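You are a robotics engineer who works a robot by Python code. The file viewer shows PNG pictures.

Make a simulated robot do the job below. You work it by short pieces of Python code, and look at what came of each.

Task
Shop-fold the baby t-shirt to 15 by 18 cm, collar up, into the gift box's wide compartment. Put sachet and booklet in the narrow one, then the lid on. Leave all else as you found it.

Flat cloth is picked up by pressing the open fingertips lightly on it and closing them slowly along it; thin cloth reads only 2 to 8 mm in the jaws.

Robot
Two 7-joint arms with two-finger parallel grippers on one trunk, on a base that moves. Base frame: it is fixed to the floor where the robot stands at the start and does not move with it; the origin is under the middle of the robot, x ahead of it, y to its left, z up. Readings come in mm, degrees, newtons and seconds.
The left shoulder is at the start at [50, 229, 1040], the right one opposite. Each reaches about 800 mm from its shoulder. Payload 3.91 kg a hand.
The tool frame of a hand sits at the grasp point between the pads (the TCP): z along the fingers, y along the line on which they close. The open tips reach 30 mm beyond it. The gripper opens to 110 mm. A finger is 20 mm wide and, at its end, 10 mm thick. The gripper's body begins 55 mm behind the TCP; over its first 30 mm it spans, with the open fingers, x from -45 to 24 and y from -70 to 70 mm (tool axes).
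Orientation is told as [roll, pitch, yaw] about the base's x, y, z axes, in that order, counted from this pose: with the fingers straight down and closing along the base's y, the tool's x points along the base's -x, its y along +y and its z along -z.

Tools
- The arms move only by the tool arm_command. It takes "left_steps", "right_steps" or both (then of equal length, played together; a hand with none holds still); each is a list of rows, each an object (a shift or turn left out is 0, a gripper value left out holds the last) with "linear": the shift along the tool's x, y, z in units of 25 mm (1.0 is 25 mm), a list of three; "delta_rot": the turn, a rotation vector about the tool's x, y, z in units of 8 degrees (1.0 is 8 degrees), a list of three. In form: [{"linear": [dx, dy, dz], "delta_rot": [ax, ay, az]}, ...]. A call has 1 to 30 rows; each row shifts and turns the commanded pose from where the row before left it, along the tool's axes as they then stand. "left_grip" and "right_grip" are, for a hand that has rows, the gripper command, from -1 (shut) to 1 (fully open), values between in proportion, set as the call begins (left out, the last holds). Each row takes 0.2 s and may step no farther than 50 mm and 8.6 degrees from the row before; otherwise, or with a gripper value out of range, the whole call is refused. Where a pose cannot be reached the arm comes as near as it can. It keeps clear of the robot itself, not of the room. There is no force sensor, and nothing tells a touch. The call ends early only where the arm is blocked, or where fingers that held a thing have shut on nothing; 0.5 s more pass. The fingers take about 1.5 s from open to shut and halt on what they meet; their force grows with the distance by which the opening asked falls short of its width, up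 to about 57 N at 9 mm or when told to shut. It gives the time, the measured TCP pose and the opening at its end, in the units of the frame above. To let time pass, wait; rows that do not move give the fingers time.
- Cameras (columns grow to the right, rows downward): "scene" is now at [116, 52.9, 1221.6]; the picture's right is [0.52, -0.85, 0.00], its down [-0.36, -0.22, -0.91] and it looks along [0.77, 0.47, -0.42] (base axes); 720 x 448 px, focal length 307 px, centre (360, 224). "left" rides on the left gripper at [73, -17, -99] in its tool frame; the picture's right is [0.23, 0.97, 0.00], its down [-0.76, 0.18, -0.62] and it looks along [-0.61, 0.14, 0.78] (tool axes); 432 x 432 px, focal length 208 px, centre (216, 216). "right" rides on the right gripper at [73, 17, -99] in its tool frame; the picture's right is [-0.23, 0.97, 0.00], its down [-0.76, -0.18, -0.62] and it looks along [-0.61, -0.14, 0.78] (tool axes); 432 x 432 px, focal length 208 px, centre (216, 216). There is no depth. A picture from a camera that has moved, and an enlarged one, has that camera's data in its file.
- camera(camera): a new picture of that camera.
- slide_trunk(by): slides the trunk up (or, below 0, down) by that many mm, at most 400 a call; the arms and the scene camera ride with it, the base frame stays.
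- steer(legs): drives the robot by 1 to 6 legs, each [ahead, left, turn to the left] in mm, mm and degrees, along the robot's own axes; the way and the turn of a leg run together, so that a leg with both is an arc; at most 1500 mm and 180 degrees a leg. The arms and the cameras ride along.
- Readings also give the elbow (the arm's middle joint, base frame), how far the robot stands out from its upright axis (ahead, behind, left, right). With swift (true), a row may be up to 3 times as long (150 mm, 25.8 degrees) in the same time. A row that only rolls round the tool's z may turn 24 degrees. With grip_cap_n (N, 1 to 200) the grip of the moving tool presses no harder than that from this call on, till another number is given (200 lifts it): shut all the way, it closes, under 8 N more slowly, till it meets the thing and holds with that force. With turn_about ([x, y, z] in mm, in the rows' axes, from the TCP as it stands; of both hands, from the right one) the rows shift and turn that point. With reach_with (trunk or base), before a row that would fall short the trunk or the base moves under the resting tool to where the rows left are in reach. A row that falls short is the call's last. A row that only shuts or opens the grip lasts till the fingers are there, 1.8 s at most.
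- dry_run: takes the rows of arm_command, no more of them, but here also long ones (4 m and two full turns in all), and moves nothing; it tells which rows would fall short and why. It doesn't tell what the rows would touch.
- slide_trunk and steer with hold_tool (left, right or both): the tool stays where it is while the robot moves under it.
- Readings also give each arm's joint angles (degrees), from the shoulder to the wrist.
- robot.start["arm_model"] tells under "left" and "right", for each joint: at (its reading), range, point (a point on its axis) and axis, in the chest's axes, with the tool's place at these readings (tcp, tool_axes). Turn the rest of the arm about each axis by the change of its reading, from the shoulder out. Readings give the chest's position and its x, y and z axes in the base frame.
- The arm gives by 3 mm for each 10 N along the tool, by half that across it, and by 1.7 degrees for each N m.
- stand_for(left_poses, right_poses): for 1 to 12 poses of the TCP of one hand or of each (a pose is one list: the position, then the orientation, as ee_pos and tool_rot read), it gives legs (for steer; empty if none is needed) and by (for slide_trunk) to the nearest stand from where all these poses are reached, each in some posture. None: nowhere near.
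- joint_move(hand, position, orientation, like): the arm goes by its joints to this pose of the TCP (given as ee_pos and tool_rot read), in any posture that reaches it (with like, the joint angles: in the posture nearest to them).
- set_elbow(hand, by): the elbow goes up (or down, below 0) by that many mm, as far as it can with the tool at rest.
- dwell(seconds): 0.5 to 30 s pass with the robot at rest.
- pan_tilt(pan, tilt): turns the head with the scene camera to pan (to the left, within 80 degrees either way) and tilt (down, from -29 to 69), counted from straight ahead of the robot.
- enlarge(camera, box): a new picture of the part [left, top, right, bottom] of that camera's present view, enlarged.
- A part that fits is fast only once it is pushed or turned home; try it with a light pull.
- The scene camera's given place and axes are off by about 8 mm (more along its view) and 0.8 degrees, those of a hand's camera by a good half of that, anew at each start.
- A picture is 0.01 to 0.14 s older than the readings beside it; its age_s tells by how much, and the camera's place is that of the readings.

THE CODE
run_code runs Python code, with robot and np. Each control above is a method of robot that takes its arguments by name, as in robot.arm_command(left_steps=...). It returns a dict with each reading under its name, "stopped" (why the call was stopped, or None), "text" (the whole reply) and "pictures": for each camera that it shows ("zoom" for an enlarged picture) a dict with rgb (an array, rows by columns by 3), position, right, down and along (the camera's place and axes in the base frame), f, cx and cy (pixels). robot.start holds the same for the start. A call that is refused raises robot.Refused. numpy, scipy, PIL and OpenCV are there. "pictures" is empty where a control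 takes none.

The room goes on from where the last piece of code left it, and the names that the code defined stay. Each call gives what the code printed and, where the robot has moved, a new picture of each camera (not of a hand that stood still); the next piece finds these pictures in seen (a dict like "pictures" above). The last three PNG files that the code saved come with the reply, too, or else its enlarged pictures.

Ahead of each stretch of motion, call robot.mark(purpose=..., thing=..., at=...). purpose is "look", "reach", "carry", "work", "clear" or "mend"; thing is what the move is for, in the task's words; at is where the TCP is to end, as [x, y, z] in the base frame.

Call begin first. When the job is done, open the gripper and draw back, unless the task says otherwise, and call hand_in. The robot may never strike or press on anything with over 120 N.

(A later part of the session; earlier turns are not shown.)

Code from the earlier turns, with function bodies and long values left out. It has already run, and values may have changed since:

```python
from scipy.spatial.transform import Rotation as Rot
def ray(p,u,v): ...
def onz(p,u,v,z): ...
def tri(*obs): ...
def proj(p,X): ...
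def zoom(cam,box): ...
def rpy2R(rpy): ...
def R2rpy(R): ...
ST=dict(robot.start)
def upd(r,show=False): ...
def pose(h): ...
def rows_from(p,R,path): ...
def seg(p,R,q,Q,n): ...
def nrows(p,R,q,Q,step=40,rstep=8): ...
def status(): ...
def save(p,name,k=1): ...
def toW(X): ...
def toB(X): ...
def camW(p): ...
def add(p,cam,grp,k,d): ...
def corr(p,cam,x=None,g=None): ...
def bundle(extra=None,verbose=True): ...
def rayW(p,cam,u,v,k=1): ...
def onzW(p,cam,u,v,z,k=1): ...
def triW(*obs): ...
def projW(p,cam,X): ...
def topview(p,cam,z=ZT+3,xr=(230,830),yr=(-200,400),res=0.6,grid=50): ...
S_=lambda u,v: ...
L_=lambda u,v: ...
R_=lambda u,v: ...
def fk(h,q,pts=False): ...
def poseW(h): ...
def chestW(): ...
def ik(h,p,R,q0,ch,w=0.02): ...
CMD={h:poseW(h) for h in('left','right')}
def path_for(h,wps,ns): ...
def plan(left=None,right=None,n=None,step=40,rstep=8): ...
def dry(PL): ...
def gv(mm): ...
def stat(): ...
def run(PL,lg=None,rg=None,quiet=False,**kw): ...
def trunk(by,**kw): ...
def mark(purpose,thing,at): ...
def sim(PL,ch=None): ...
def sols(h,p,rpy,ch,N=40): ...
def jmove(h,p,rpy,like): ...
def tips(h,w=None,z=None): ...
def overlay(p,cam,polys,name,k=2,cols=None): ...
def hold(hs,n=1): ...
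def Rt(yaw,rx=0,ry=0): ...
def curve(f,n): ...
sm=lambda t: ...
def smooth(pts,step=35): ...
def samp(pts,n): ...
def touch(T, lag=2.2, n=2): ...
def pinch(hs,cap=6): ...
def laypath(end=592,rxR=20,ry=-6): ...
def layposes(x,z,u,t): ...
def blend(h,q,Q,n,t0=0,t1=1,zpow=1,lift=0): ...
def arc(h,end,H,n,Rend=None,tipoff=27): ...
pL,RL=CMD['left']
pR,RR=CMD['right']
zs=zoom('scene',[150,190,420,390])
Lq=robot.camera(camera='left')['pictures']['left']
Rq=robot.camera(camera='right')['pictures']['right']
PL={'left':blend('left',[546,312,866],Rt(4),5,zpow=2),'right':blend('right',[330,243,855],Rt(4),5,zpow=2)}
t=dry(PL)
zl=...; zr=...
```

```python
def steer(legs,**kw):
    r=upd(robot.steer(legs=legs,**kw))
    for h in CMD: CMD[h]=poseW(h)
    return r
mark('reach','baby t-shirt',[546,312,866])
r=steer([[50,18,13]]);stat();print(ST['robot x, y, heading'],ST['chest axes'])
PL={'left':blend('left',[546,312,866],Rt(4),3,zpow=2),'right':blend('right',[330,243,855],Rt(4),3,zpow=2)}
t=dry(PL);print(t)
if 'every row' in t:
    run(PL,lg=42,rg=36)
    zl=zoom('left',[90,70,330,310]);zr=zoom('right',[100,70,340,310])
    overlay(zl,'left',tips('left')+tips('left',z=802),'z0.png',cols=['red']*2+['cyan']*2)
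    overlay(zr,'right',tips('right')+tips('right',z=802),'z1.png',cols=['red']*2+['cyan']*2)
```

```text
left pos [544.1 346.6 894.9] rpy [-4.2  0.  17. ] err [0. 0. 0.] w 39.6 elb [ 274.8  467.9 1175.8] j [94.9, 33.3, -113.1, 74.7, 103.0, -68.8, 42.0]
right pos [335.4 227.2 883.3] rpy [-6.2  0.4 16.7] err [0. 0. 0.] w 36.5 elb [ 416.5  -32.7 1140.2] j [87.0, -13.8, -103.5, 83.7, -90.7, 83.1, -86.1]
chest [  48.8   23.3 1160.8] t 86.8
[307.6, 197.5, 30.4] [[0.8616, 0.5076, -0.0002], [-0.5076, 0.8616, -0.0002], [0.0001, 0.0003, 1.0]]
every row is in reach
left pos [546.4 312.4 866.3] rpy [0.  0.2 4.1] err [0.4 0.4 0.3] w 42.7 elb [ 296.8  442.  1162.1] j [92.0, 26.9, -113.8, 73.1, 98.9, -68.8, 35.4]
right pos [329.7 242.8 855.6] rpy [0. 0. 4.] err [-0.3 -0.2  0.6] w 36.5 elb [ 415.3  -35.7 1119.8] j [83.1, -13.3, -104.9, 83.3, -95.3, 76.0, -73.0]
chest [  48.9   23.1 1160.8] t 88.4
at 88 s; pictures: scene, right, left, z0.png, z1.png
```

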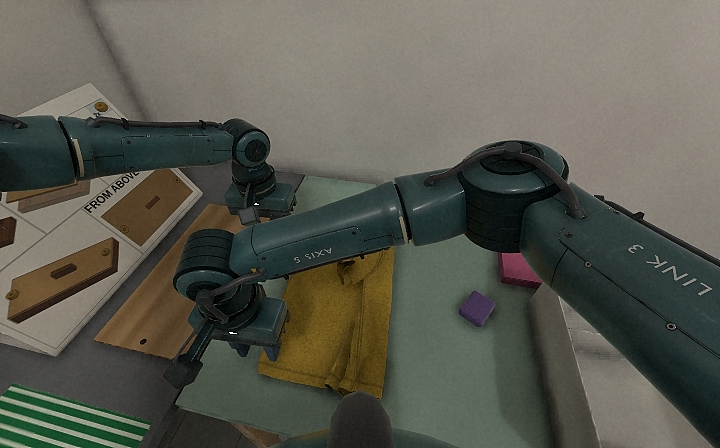

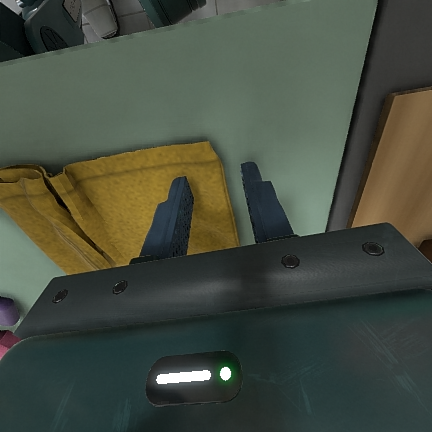

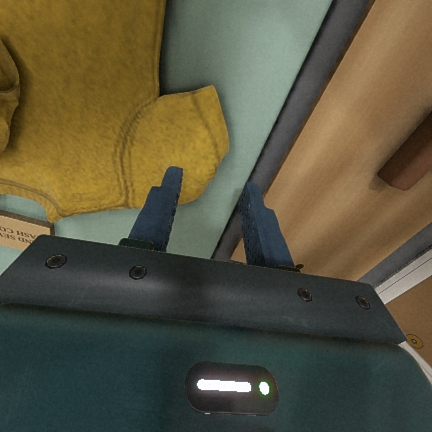

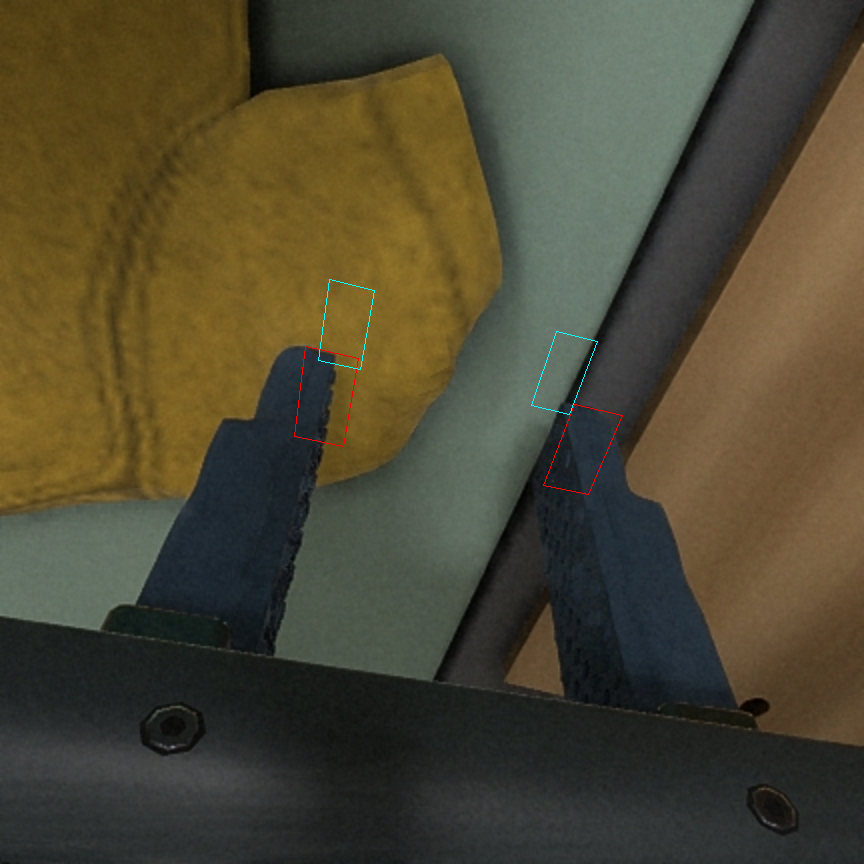

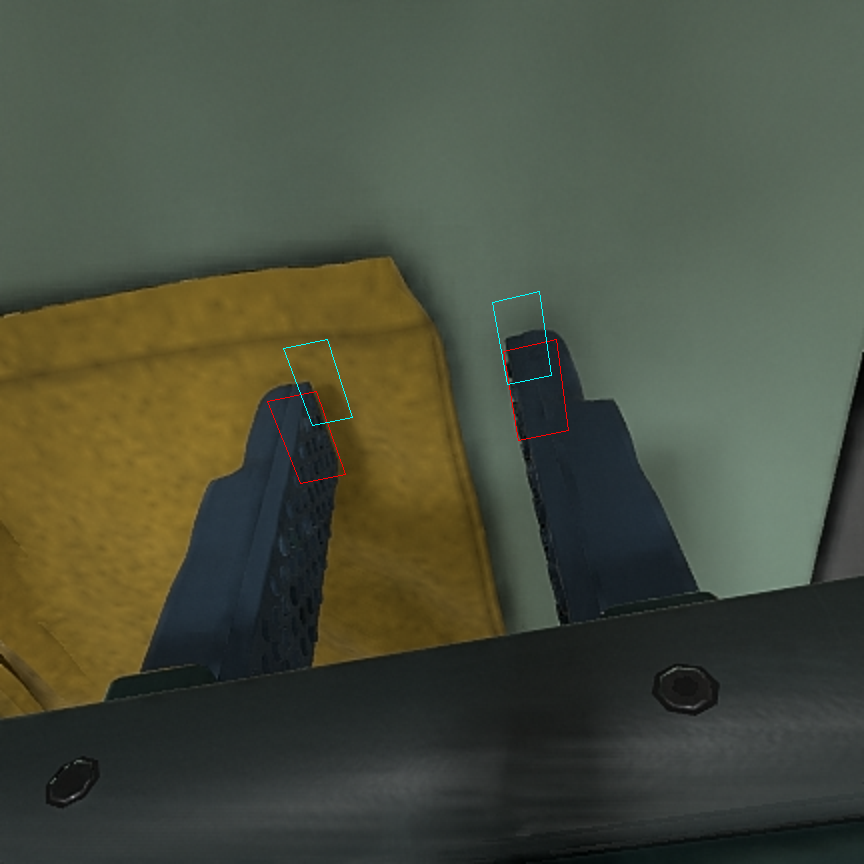

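```python
touch({'left':((546,309),831,Rt(4)),'right':((326,243),828.5,Rt(4))})
pinch(['left','right'])
zs=zoom('scene',[230,200,450,420]);topview(zs,'scene',z=804,xr=(270,690),yr=(-20,350),res=0.45).save('z0.png')
zl=zoom('left',[90,70,330,310]);zr=zoom('right',[100,70,340,310]);save(zl,'z1.png',1);save(zr,'z2.png',1)
```

```text
lag {'left': np.float64(1.1), 'right': np.float64(2.9)} {'left': np.float64(832.1), 'right': np.float64(831.4)}
left pos [545.5 308.8 832.5] rpy [-0.2 -0.1  4. ] err [-0.5 -0.2  1.5] w 5.0 elb [ 301.8  434.1 1147.1] j [89.0, 25.2, -116.0, 70.9, 98.4, -64.6, 35.2]
right pos [325.8 242.9 831.5] rpy [ 0.2 -0.2  4.2] err [-0.2 -0.1  3. ] w 3.4 elb [ 411.   -32.2 1106.8] j [80.6, -14.1, -107.4, 81.8, -97.4, 73.8, -73.0]
chest [  48.5   22.8 1161.1] t 92.4
at 93 s; pictures: scene, right, left, z0.png, z1.png, z2.png
```

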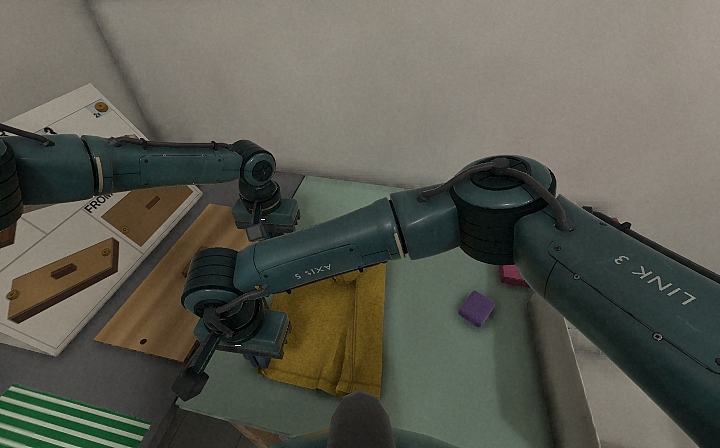

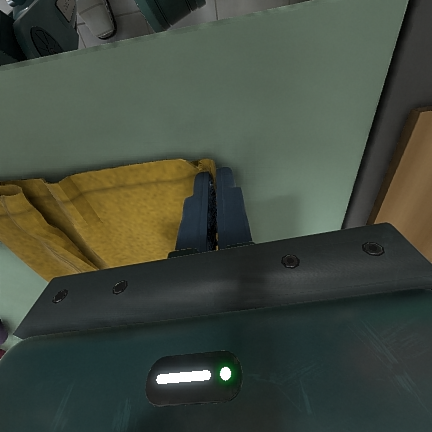

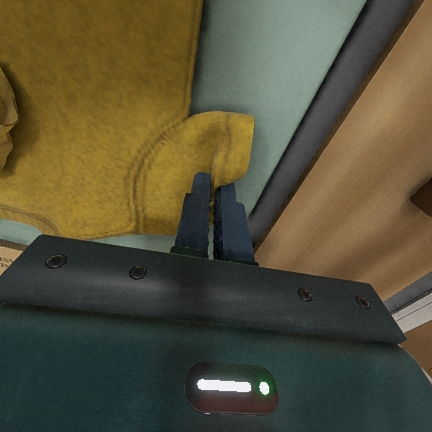

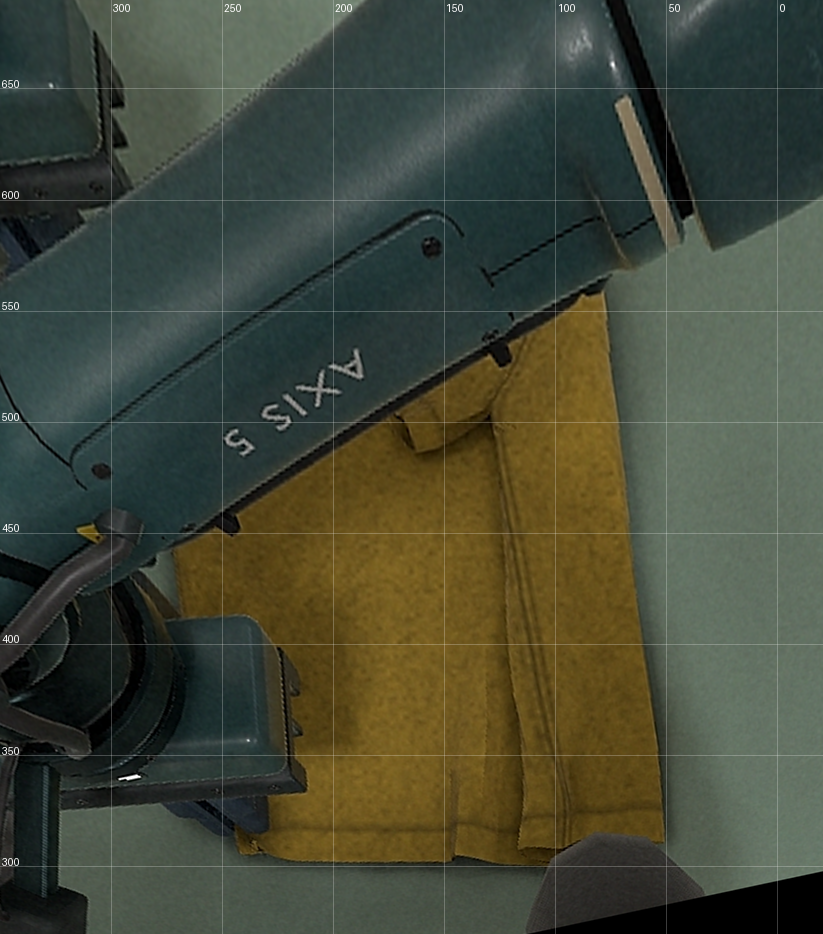

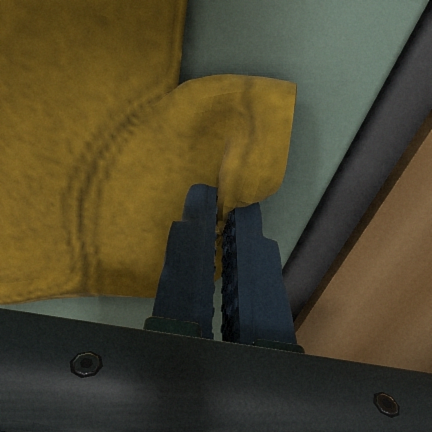

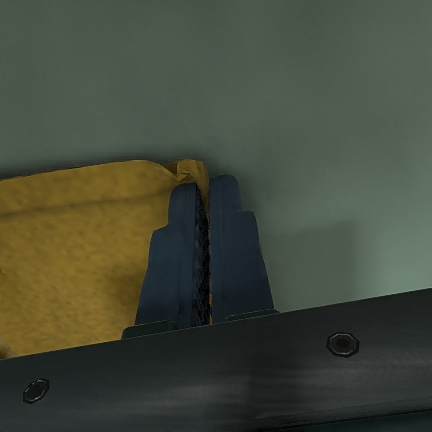

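```python
PL={'left':arc('left',[563,151,857],58,12,Rt(8,rx=12)),'right':arc('right',[334,163,842],31,12,Rt(8,rx=18))}
t=dry(PL);print(t)
if 'every row' in t:
    mark('work','baby t-shirt',[563,146,856]);run(PL,lg=0,rg=0,grip_cap_n=30)
    zs=zoom('scene',[230,200,450,420]);topview(zs,'scene',z=806,xr=(270,690),yr=(-20,350),res=0.45).save('z0.png')
    zl=zoom('left',[90,0,400,310]);zr=zoom('right',[30,50,340,310]);save(zl,'z1.png',2);save(zr,'z2.png',2)
```

```text
every row is in reach
left pos [562.7 145.4 856.9] rpy [12.1 -1.9  7.6] err [-0.3  0.   0.5] w 3.6 elb [ 355.7  294.  1152. ] j [90.0, -2.8, -116.4, 59.3, 95.3, -76.5, 57.0]
right pos [334.1 154.  842.2] rpy [17.8 -2.4  7.8] err [ 0.1 -0.7  1.5] w 2.9 elb [ 454.3 -166.8 1108.9] j [81.3, 12.0, -109.3, 113.7, -116.4, 58.9, -66.0]
chest [  48.9   22.9 1161.3] t 100.3
at 100 s; pictures: scene, right, left, z0.png, z1.png, z2.png
```

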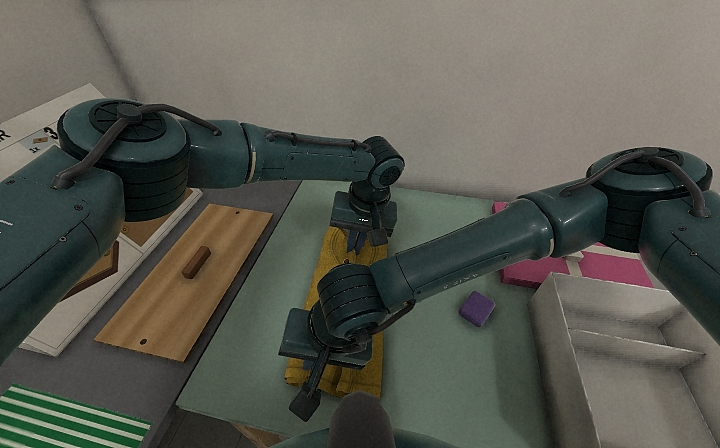

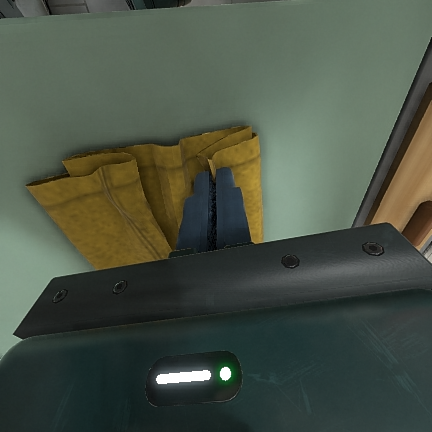

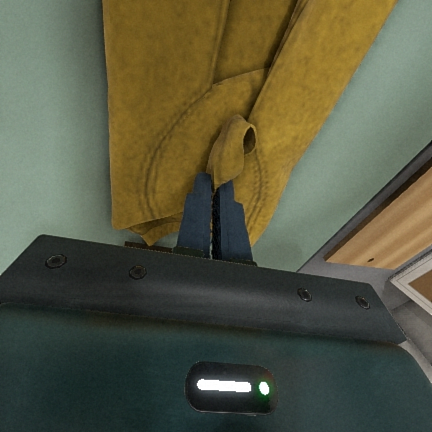

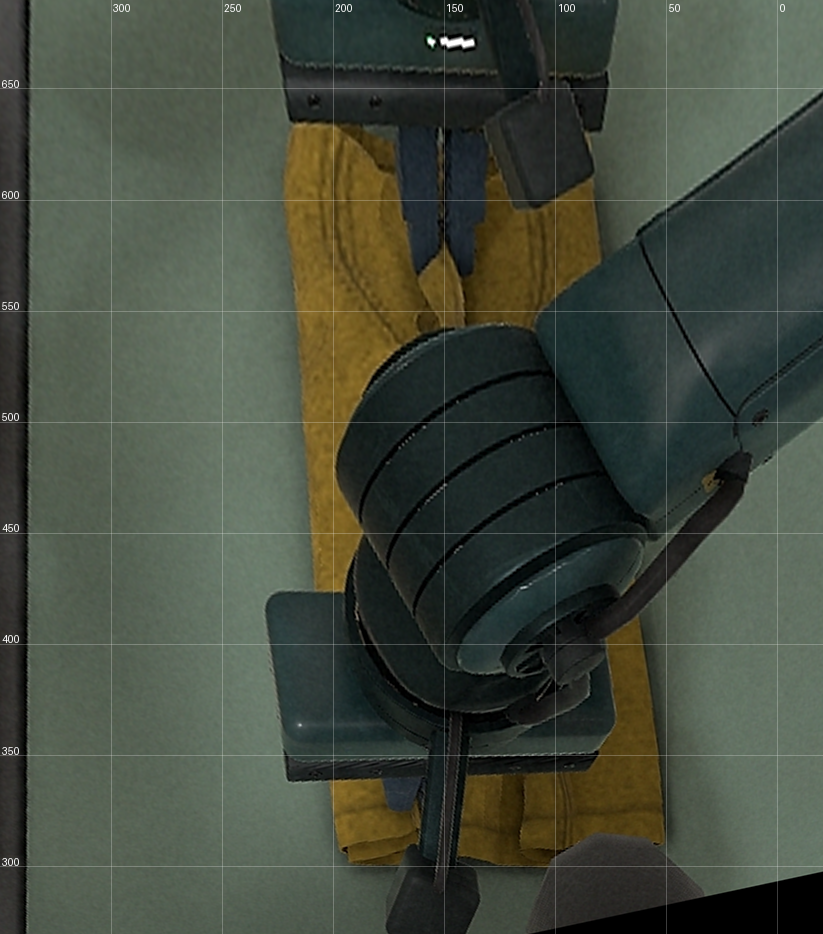

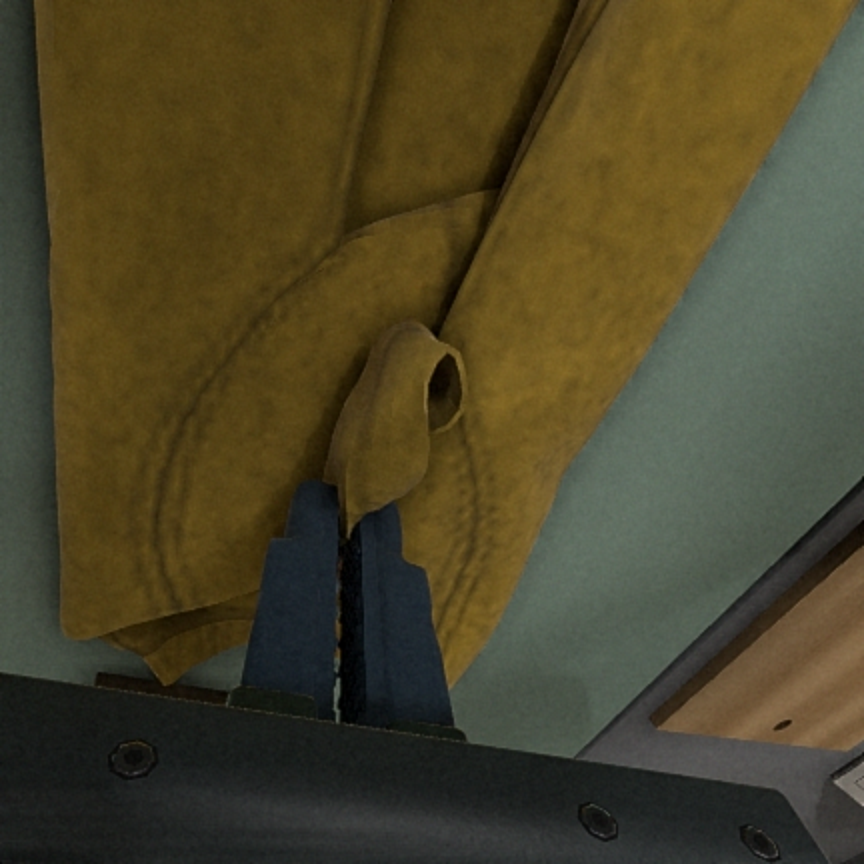

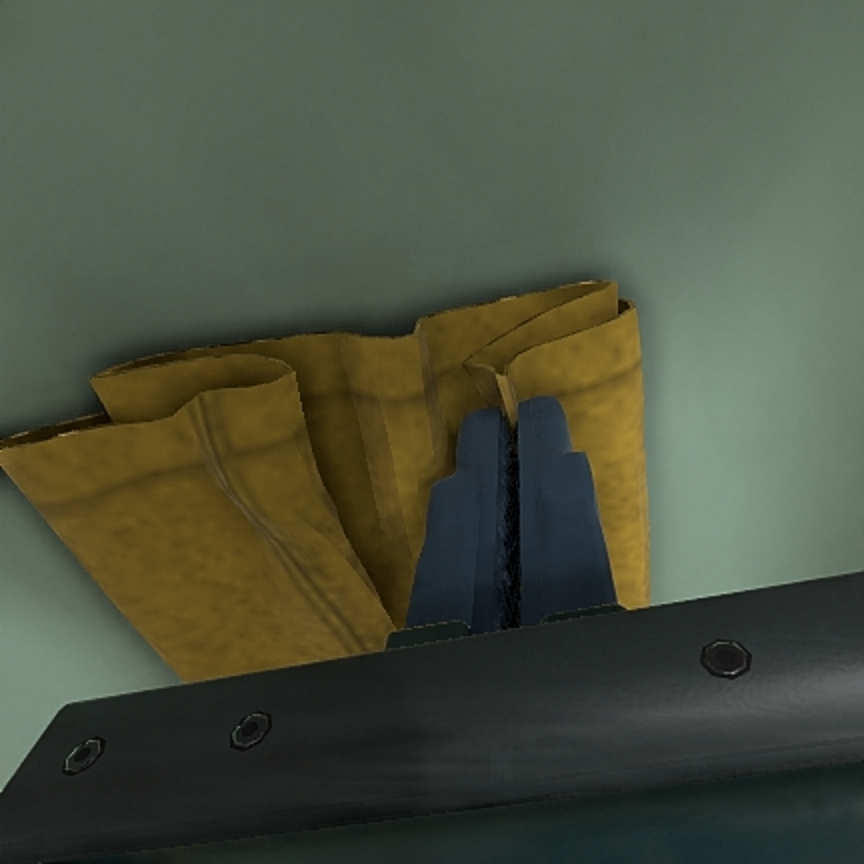

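```python
pL,RL=CMD['left'];pR,RR=CMD['right']
mark('work','baby t-shirt',pL+[-1,12,-11])
run(plan(left=[(pL+[-1,12,-11],RL)],right=[(pR+[0,2,0],RR)],n=[2]),quiet=True)
mark('clear','baby t-shirt',[540,190,920])
run(hold(['left','right'],1),lg=22,rg=18,quiet=True)
pL,RL=CMD['left'];pR,RR=CMD['right']
PL=plan(left=[(pL+[0,-12,20],RL),([520,190,915],Rt(-14,rx=0))],right=[(pR+[1,-14,12],RR),([325,85,900],Rt(-16,rx=5))],n=[2,3])
t=dry(PL);print(t)
run(PL,lg=40,rg=40)
zs=zoom('scene',[230,200,450,420]);topview(zs,'scene',z=806,xr=(270,690),yr=(-20,350),res=0.45).save('z0.png')
zl=zoom('left',[60,0,360,300]);zr=zoom('right',[130,20,410,300]);save(zl,'z1.png',2);save(zr,'z2.png',2)
```

```text
every row is in reach
Traceback (most recent call last):
  File "code53", line 10, in <module>
    run(PL,lg=40,rg=40)
    ~~~^^^^^^^^^^^^^^^^
  File "code15", line 51, in run
    r=upd(robot.arm_command(**args,**kw))
          ~~~~~~~~~~~~~~~~~^^^^^^^^^^^^^
Refused: row 3 steps farther than a row can; nothing moved
at 107 s; pictures: scene, right, left
```

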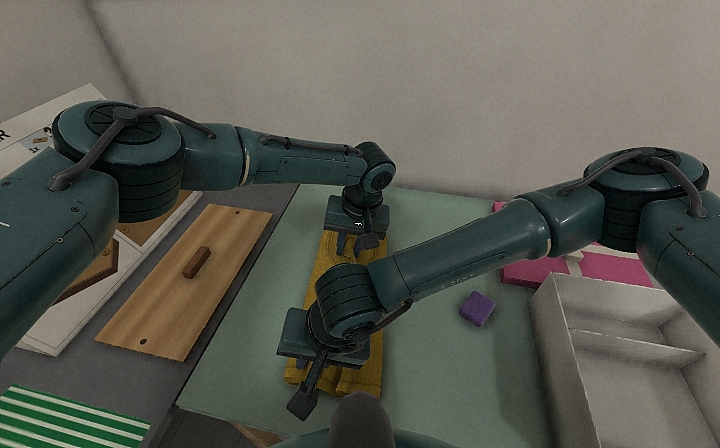

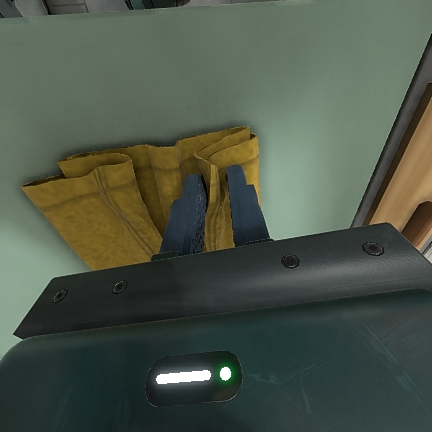

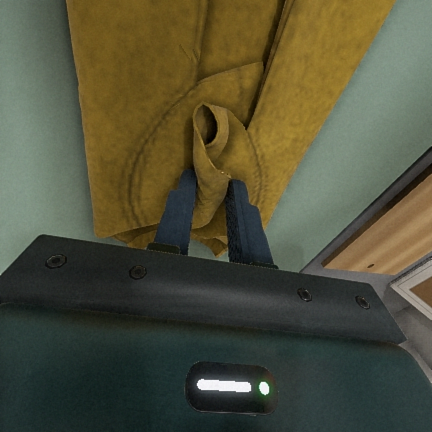

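```python
pL,RL=CMD['left'];pR,RR=CMD['right']
PL=plan(left=[(pL+[0,-4,12],RL),(pL+[2,-34,26],RL),([520,150,915],Rt(-14,rx=4)),([400,225,920],Rt(-60,rx=-6))],
        right=[(pR+[1,-7,8],RR),(pR+[1,-26,26],RR),([325,90,900],Rt(-16,rx=15)),([315,40,900],Rt(-62,rx=14))],n=[1,2,3,6])
t=dry(PL);print(t)
if 'every row' in t:
    mark('reach','baby t-shirt',[312,185,832]);run(PL)
    zs=zoom('scene',[230,200,450,420]);topview(zs,'scene',z=806,xr=(270,690),yr=(-20,350),res=0.45).save('z0.png');save(zs,'z1.png',2)
```

```text
every row is in reach
left pos [399.6 224.9 919.8] rpy [ -3.   -4.9 -59.8] err [-0.4 -0.1 -0.2] w 22.6 elb [ 250.7  488.  1201. ] j [101.0, 38.8, -112.8, 116.0, 93.8, -67.0, 1.6]
right pos [315.1  40.  901.5] rpy [  6.6  12.3 -61.2] err [ 0.1 -0.   1.5] w 17.8 elb [ 442.  -277.2 1111. ] j [80.3, 32.7, -99.5, 137.4, -113.3, 74.0, 1.8]
chest [  48.9   23.1 1160.6] t 109.8
at 110 s; pictures: scene, right, left, z0.png, z1.png
```

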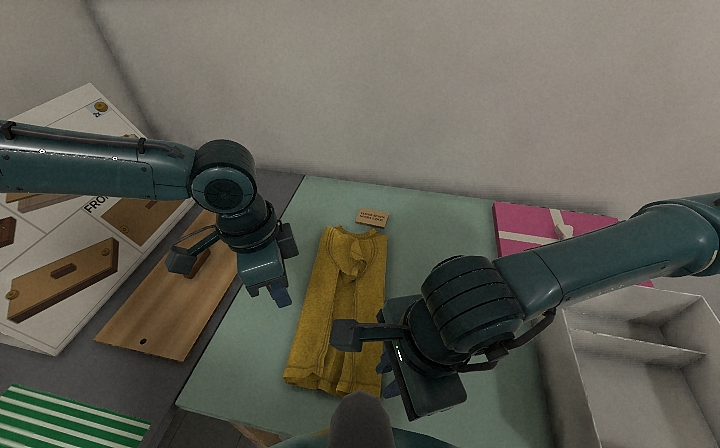

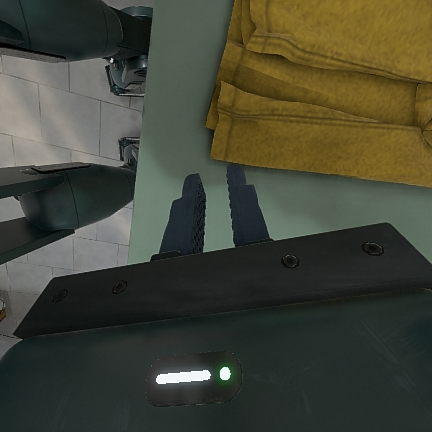

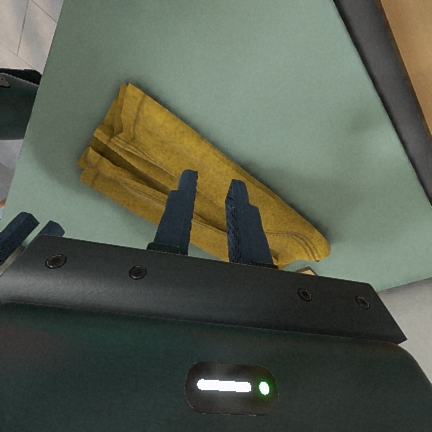

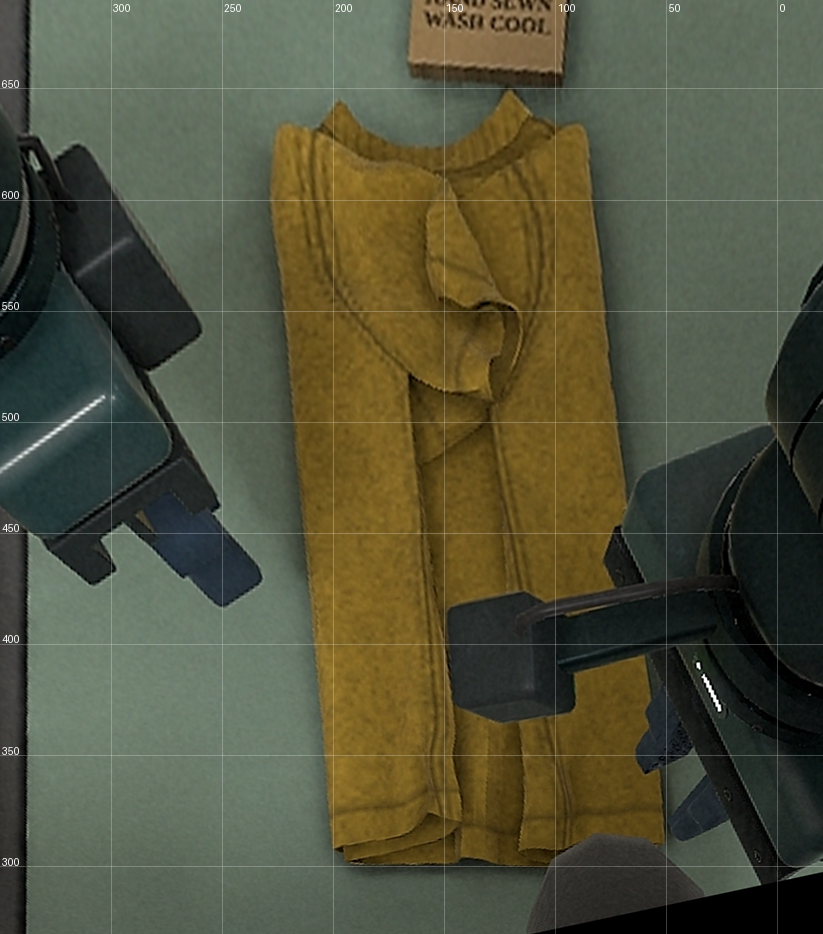

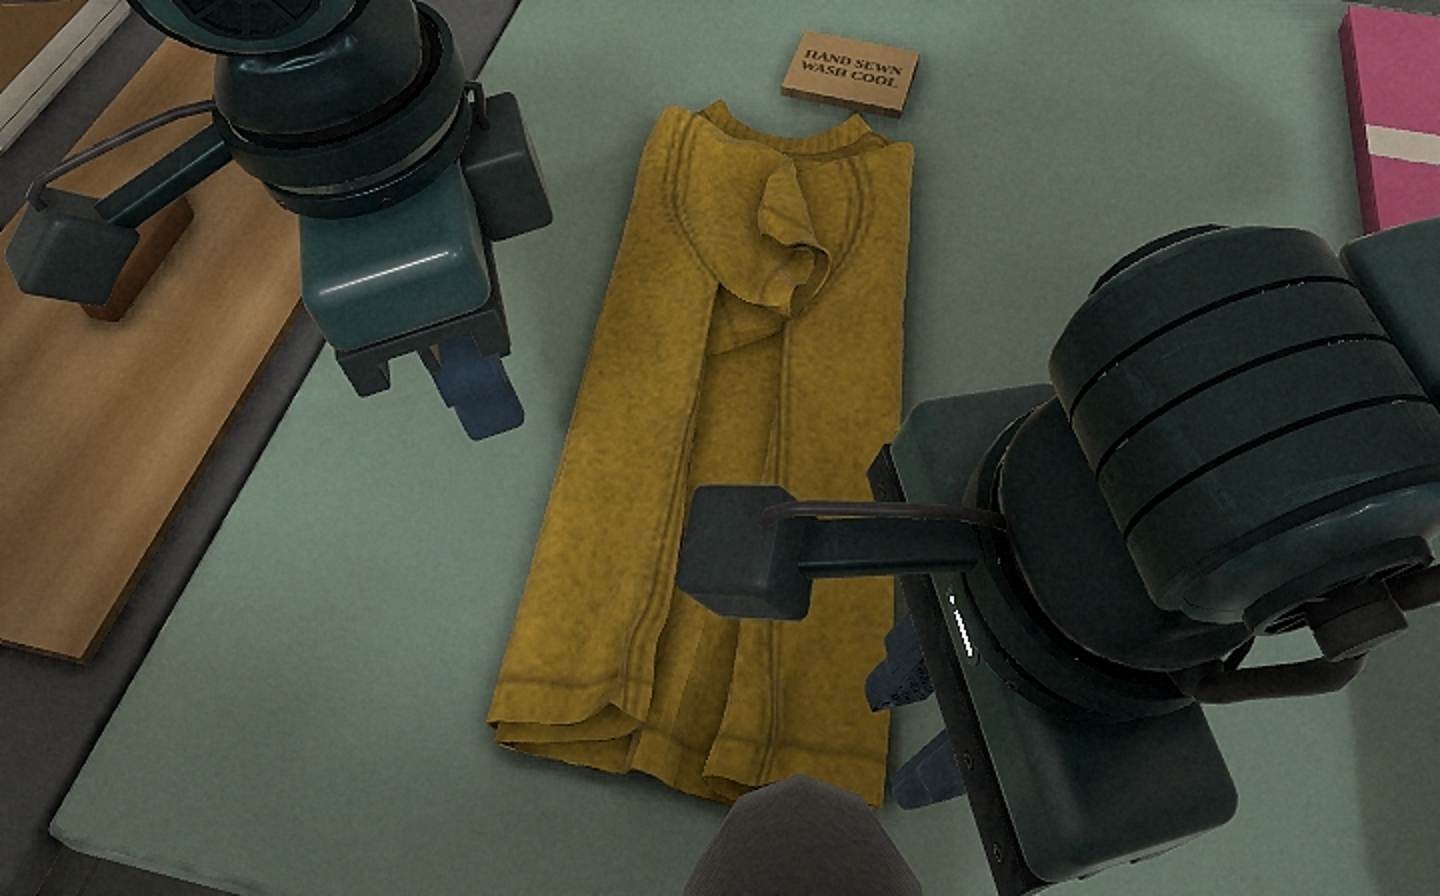

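```python
def Ra(az,rx=0,ry=0,yaw=-90): return Rot.from_euler('z',az,degrees=True).as_matrix()@Rt(yaw,rx=rx,ry=ry)
def at_tip(tip,R,off=30): return np.array(tip,float)-R@[0,0,off]
RLh,RRh=Ra(5.5,rx=-13),Ra(5.5,rx=15)
PL={'left':blend('left',at_tip([311,183,828],RLh),RLh,5,zpow=2),'right':blend('right',at_tip([317,72,828],RRh),RRh,5,zpow=2)}
t=dry(PL);print(t)
if 'every row' in t:
    mark('reach','baby t-shirt',[311,190,832]);run(PL,lg=48,rg=48)
    zl=zoom('left',[90,70,330,310]);zr=zoom('right',[100,70,340,310])
    overlay(zl,'left',tips('left')+tips('left',z=803),'z0.png',cols=['red']*2+['cyan']*2)
    overlay(zr,'right',tips('right')+tips('right',z=803),'z1.png',cols=['red']*2+['cyan']*2)
```

```text
every row is in reach
left pos [309.6 189.4 857.2] rpy [ -0.2 -12.9 -84.4] err [-0.7 -0.3 -0. ] w 47.5 elb [ 240.1  501.  1160. ] j [91.4, 42.0, -119.5, 131.5, 72.4, -55.5, -5.0]
right pos [318.4  64.  857.4] rpy [  0.   15.  -84.4] err [ 0.7 -0.3  0.4] w 47.8 elb [ 435.2 -262.3 1068.9] j [71.1, 29.5, -100.0, 129.8, -120.4, 72.1, 20.8]
chest [  48.9   22.9 1163.1] t 111.3
at 111 s; pictures: scene, right, left, z0.png, z1.png
```

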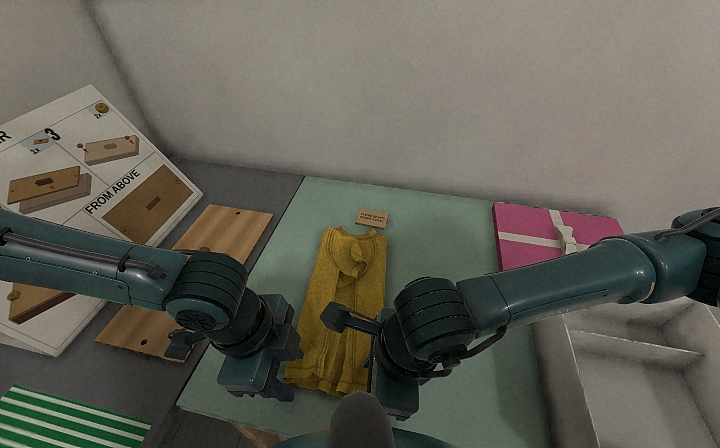

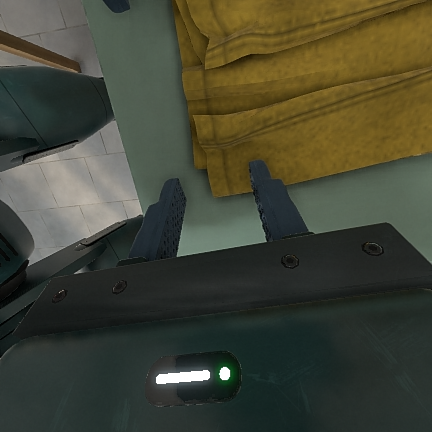

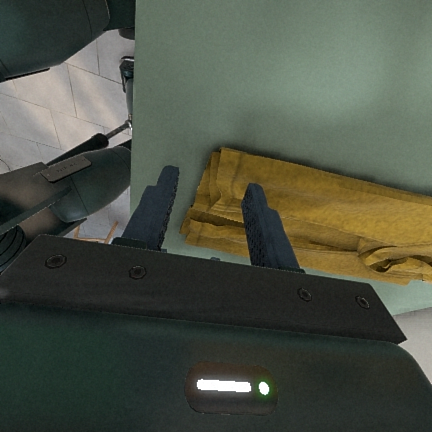

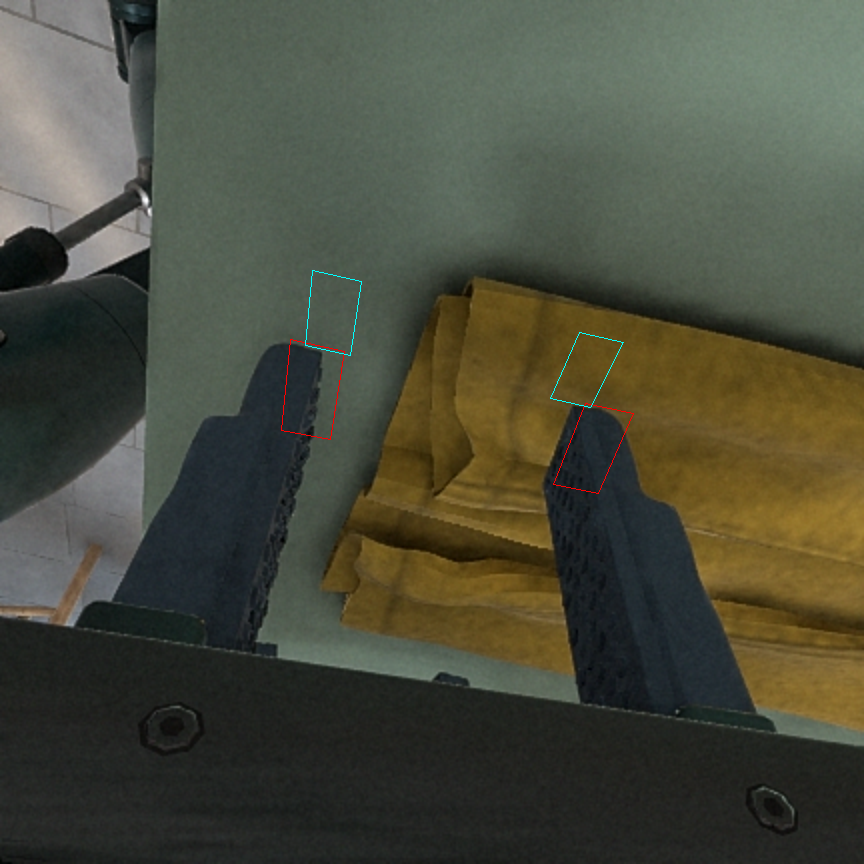

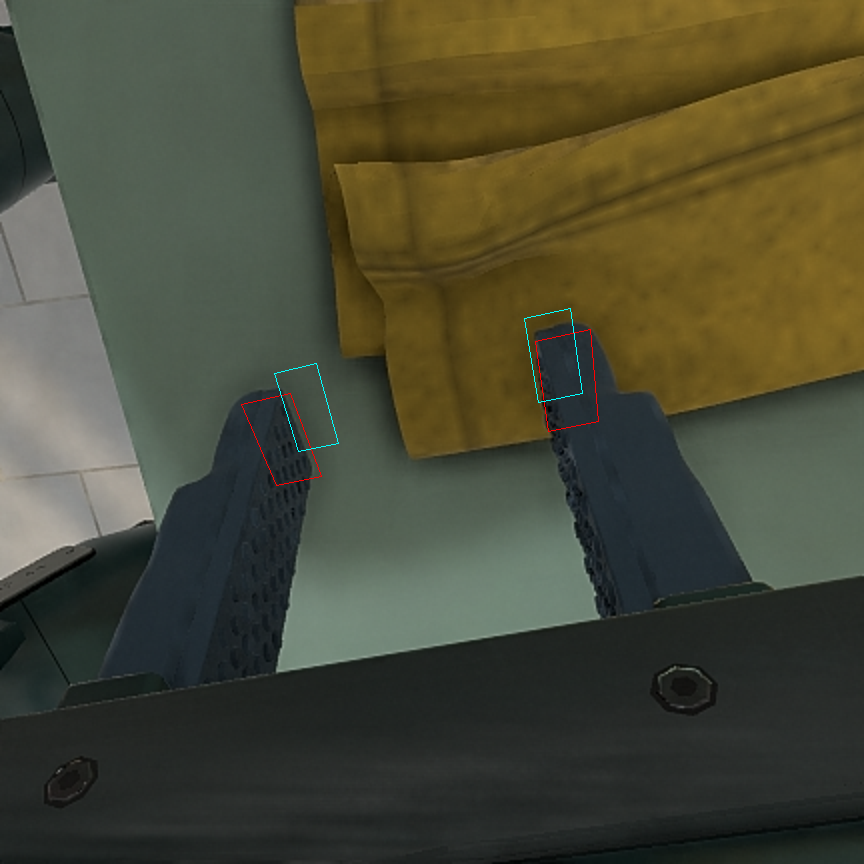

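```python
a_=at_tip([314,182,800],RLh);b_=at_tip([318,80,800],RRh)
print(dry(plan(left=[([a_[0],a_[1],831],RLh)],right=[([b_[0],b_[1],830],RRh)],n=[2])))
touch({'left':(a_[:2],831,RLh),'right':(b_[:2],830,RRh)},lag=2.6)
pinch(['left','right'])
zs=zoom('scene',[250,200,450,420]);topview(zs,'scene',z=803,xr=(270,690),yr=(-20,300),res=0.45).save('z0.png')
zl=zoom('left',[90,70,330,310]);zr=zoom('right',[100,40,340,280]);save(zl,'z1.png',2);save(zr,'z2.png',2)
```

```text
every row is in reach
lag {'left': np.float64(1.8), 'right': np.float64(2.6)} {'left': np.float64(832.8), 'right': np.float64(832.6)}
left pos [312.8 188.4 833. ] rpy [  0.5 -13.1 -84.8] err [-0.6 -0.3  2. ] w 4.8 elb [ 243.3  497.  1142.2] j [88.0, 41.0, -120.4, 129.0, 68.3, -53.8, -4.9]
right pos [319.4  72.2 832.7] rpy [  0.3  15.4 -84.2] err [ 0.6 -0.1  2.7] w 6.0 elb [ 433.6 -254.8 1057.1] j [69.3, 27.8, -102.4, 126.5, -123.7, 69.6, 20.6]
chest [  48.7   23.  1161. ] t 115.6
at 116 s; pictures: scene, right, left, z0.png, z1.png, z2.png
```

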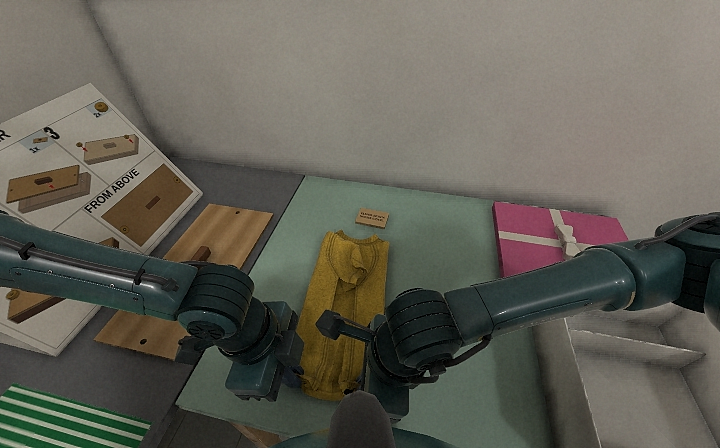

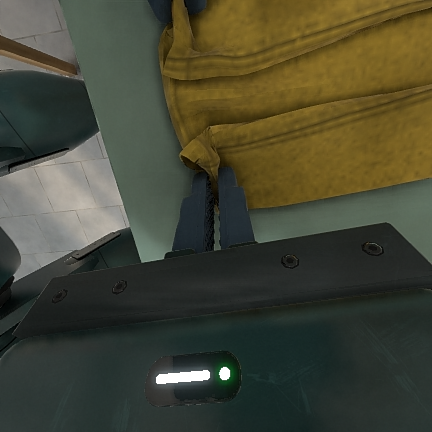

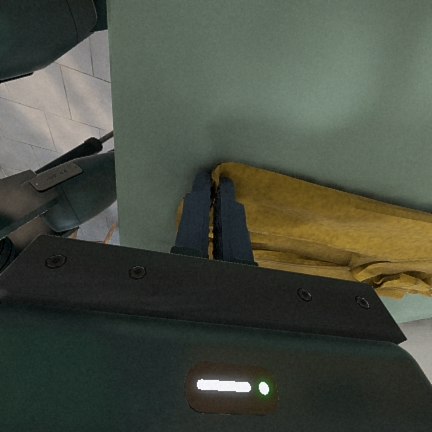

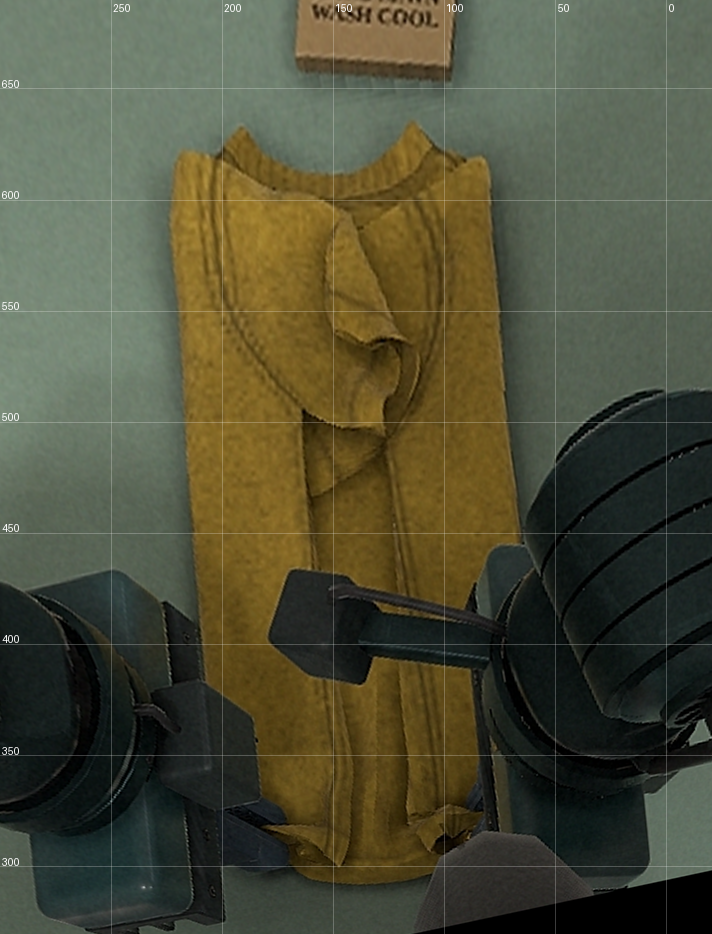

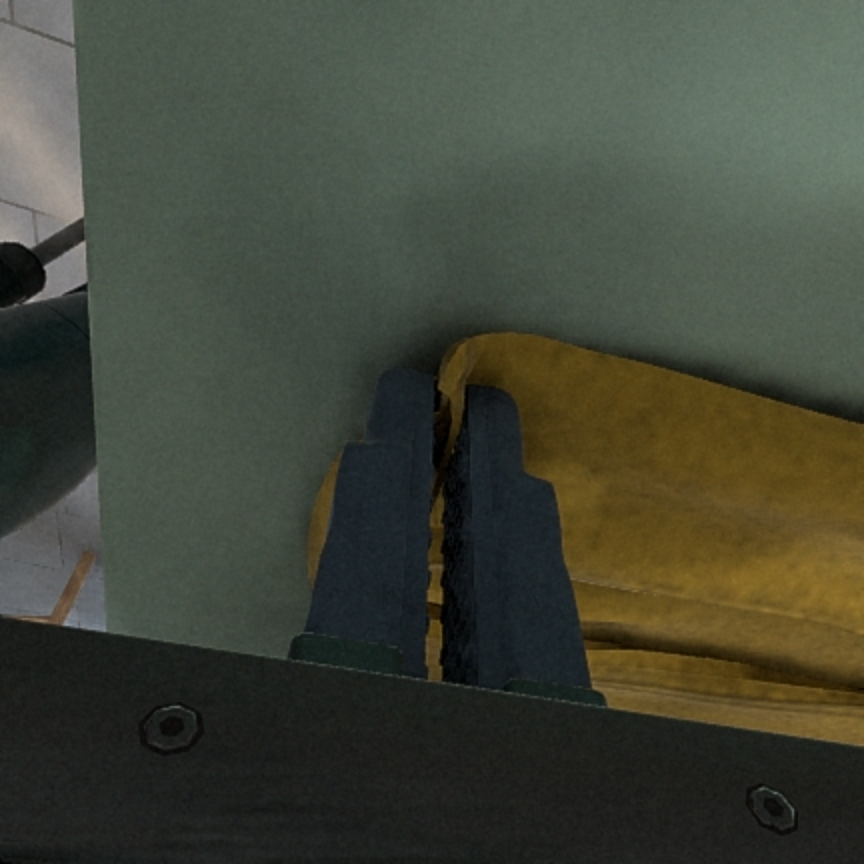

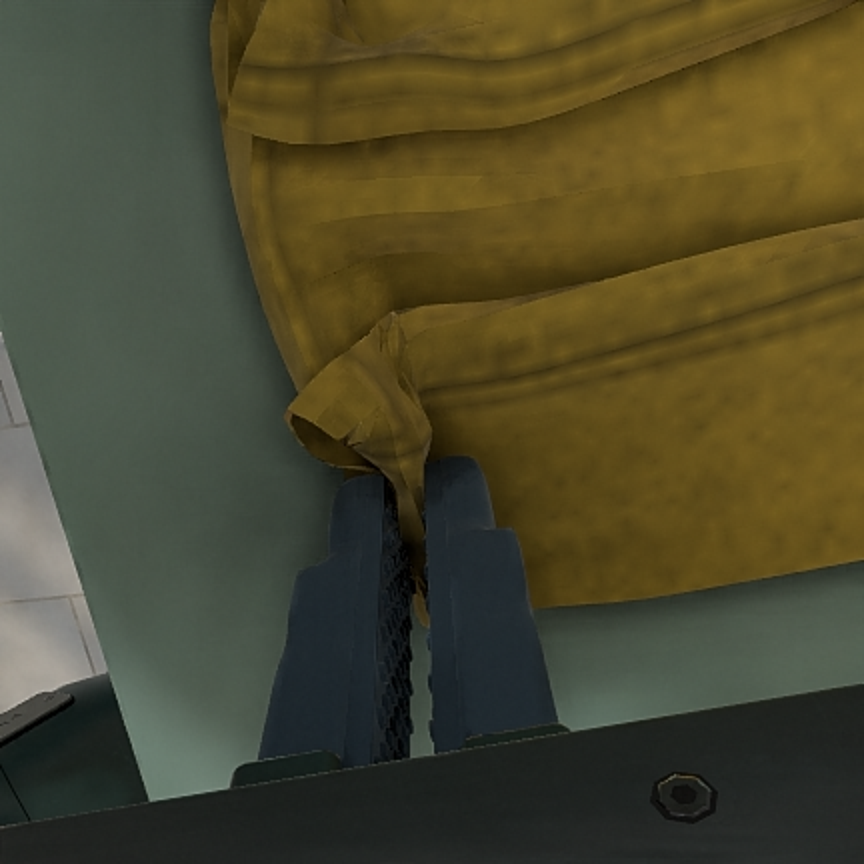

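```python
RLe,RRe=Ra(5.5,rx=-13,ry=10),Ra(5.5,rx=15,ry=10)
PL={'left':arc('left',[578,207,852],100,16,RLe),'right':arc('right',[582,105,852],100,16,RRe)}
t=dry(PL);print(t)
if 'every row' in t:
    mark('work','baby t-shirt',[582,213,851]);run(PL,lg=0,rg=0,grip_cap_n=35)
    zs=zoom('scene',[270,190,450,330]);topview(zs,'scene',z=810,xr=(400,690),yr=(20,280),res=0.35).save('z0.png')
    zl=zoom('left',[30,40,330,340]);zr=zoom('right',[0,0,300,300]);save(zl,'z1.png',2);save(zr,'z2.png',2)
```

```text
every row is in reach
left pos [581.4 213.3 851.5] rpy [-10.  -13.  -82.4] err [-0.6 -0.1  0.6] w 3.4 elb [ 336.9  360.  1116.1] j [83.0, 10.0, -104.8, 47.0, 112.7, -76.0, -63.8]
right pos [586.9  97.9 851.3] rpy [-10.3  14.7 -87.1] err [-0.2 -0.6  0.6] w 3.8 elb [ 448.9 -187.  1081.1] j [74.9, 15.8, -87.5, 60.2, -84.5, 76.1, -39.9]
chest [  48.8   23.  1158.9] t 119.3
at 119 s; pictures: scene, right, left, z0.png, z1.png, z2.png
```

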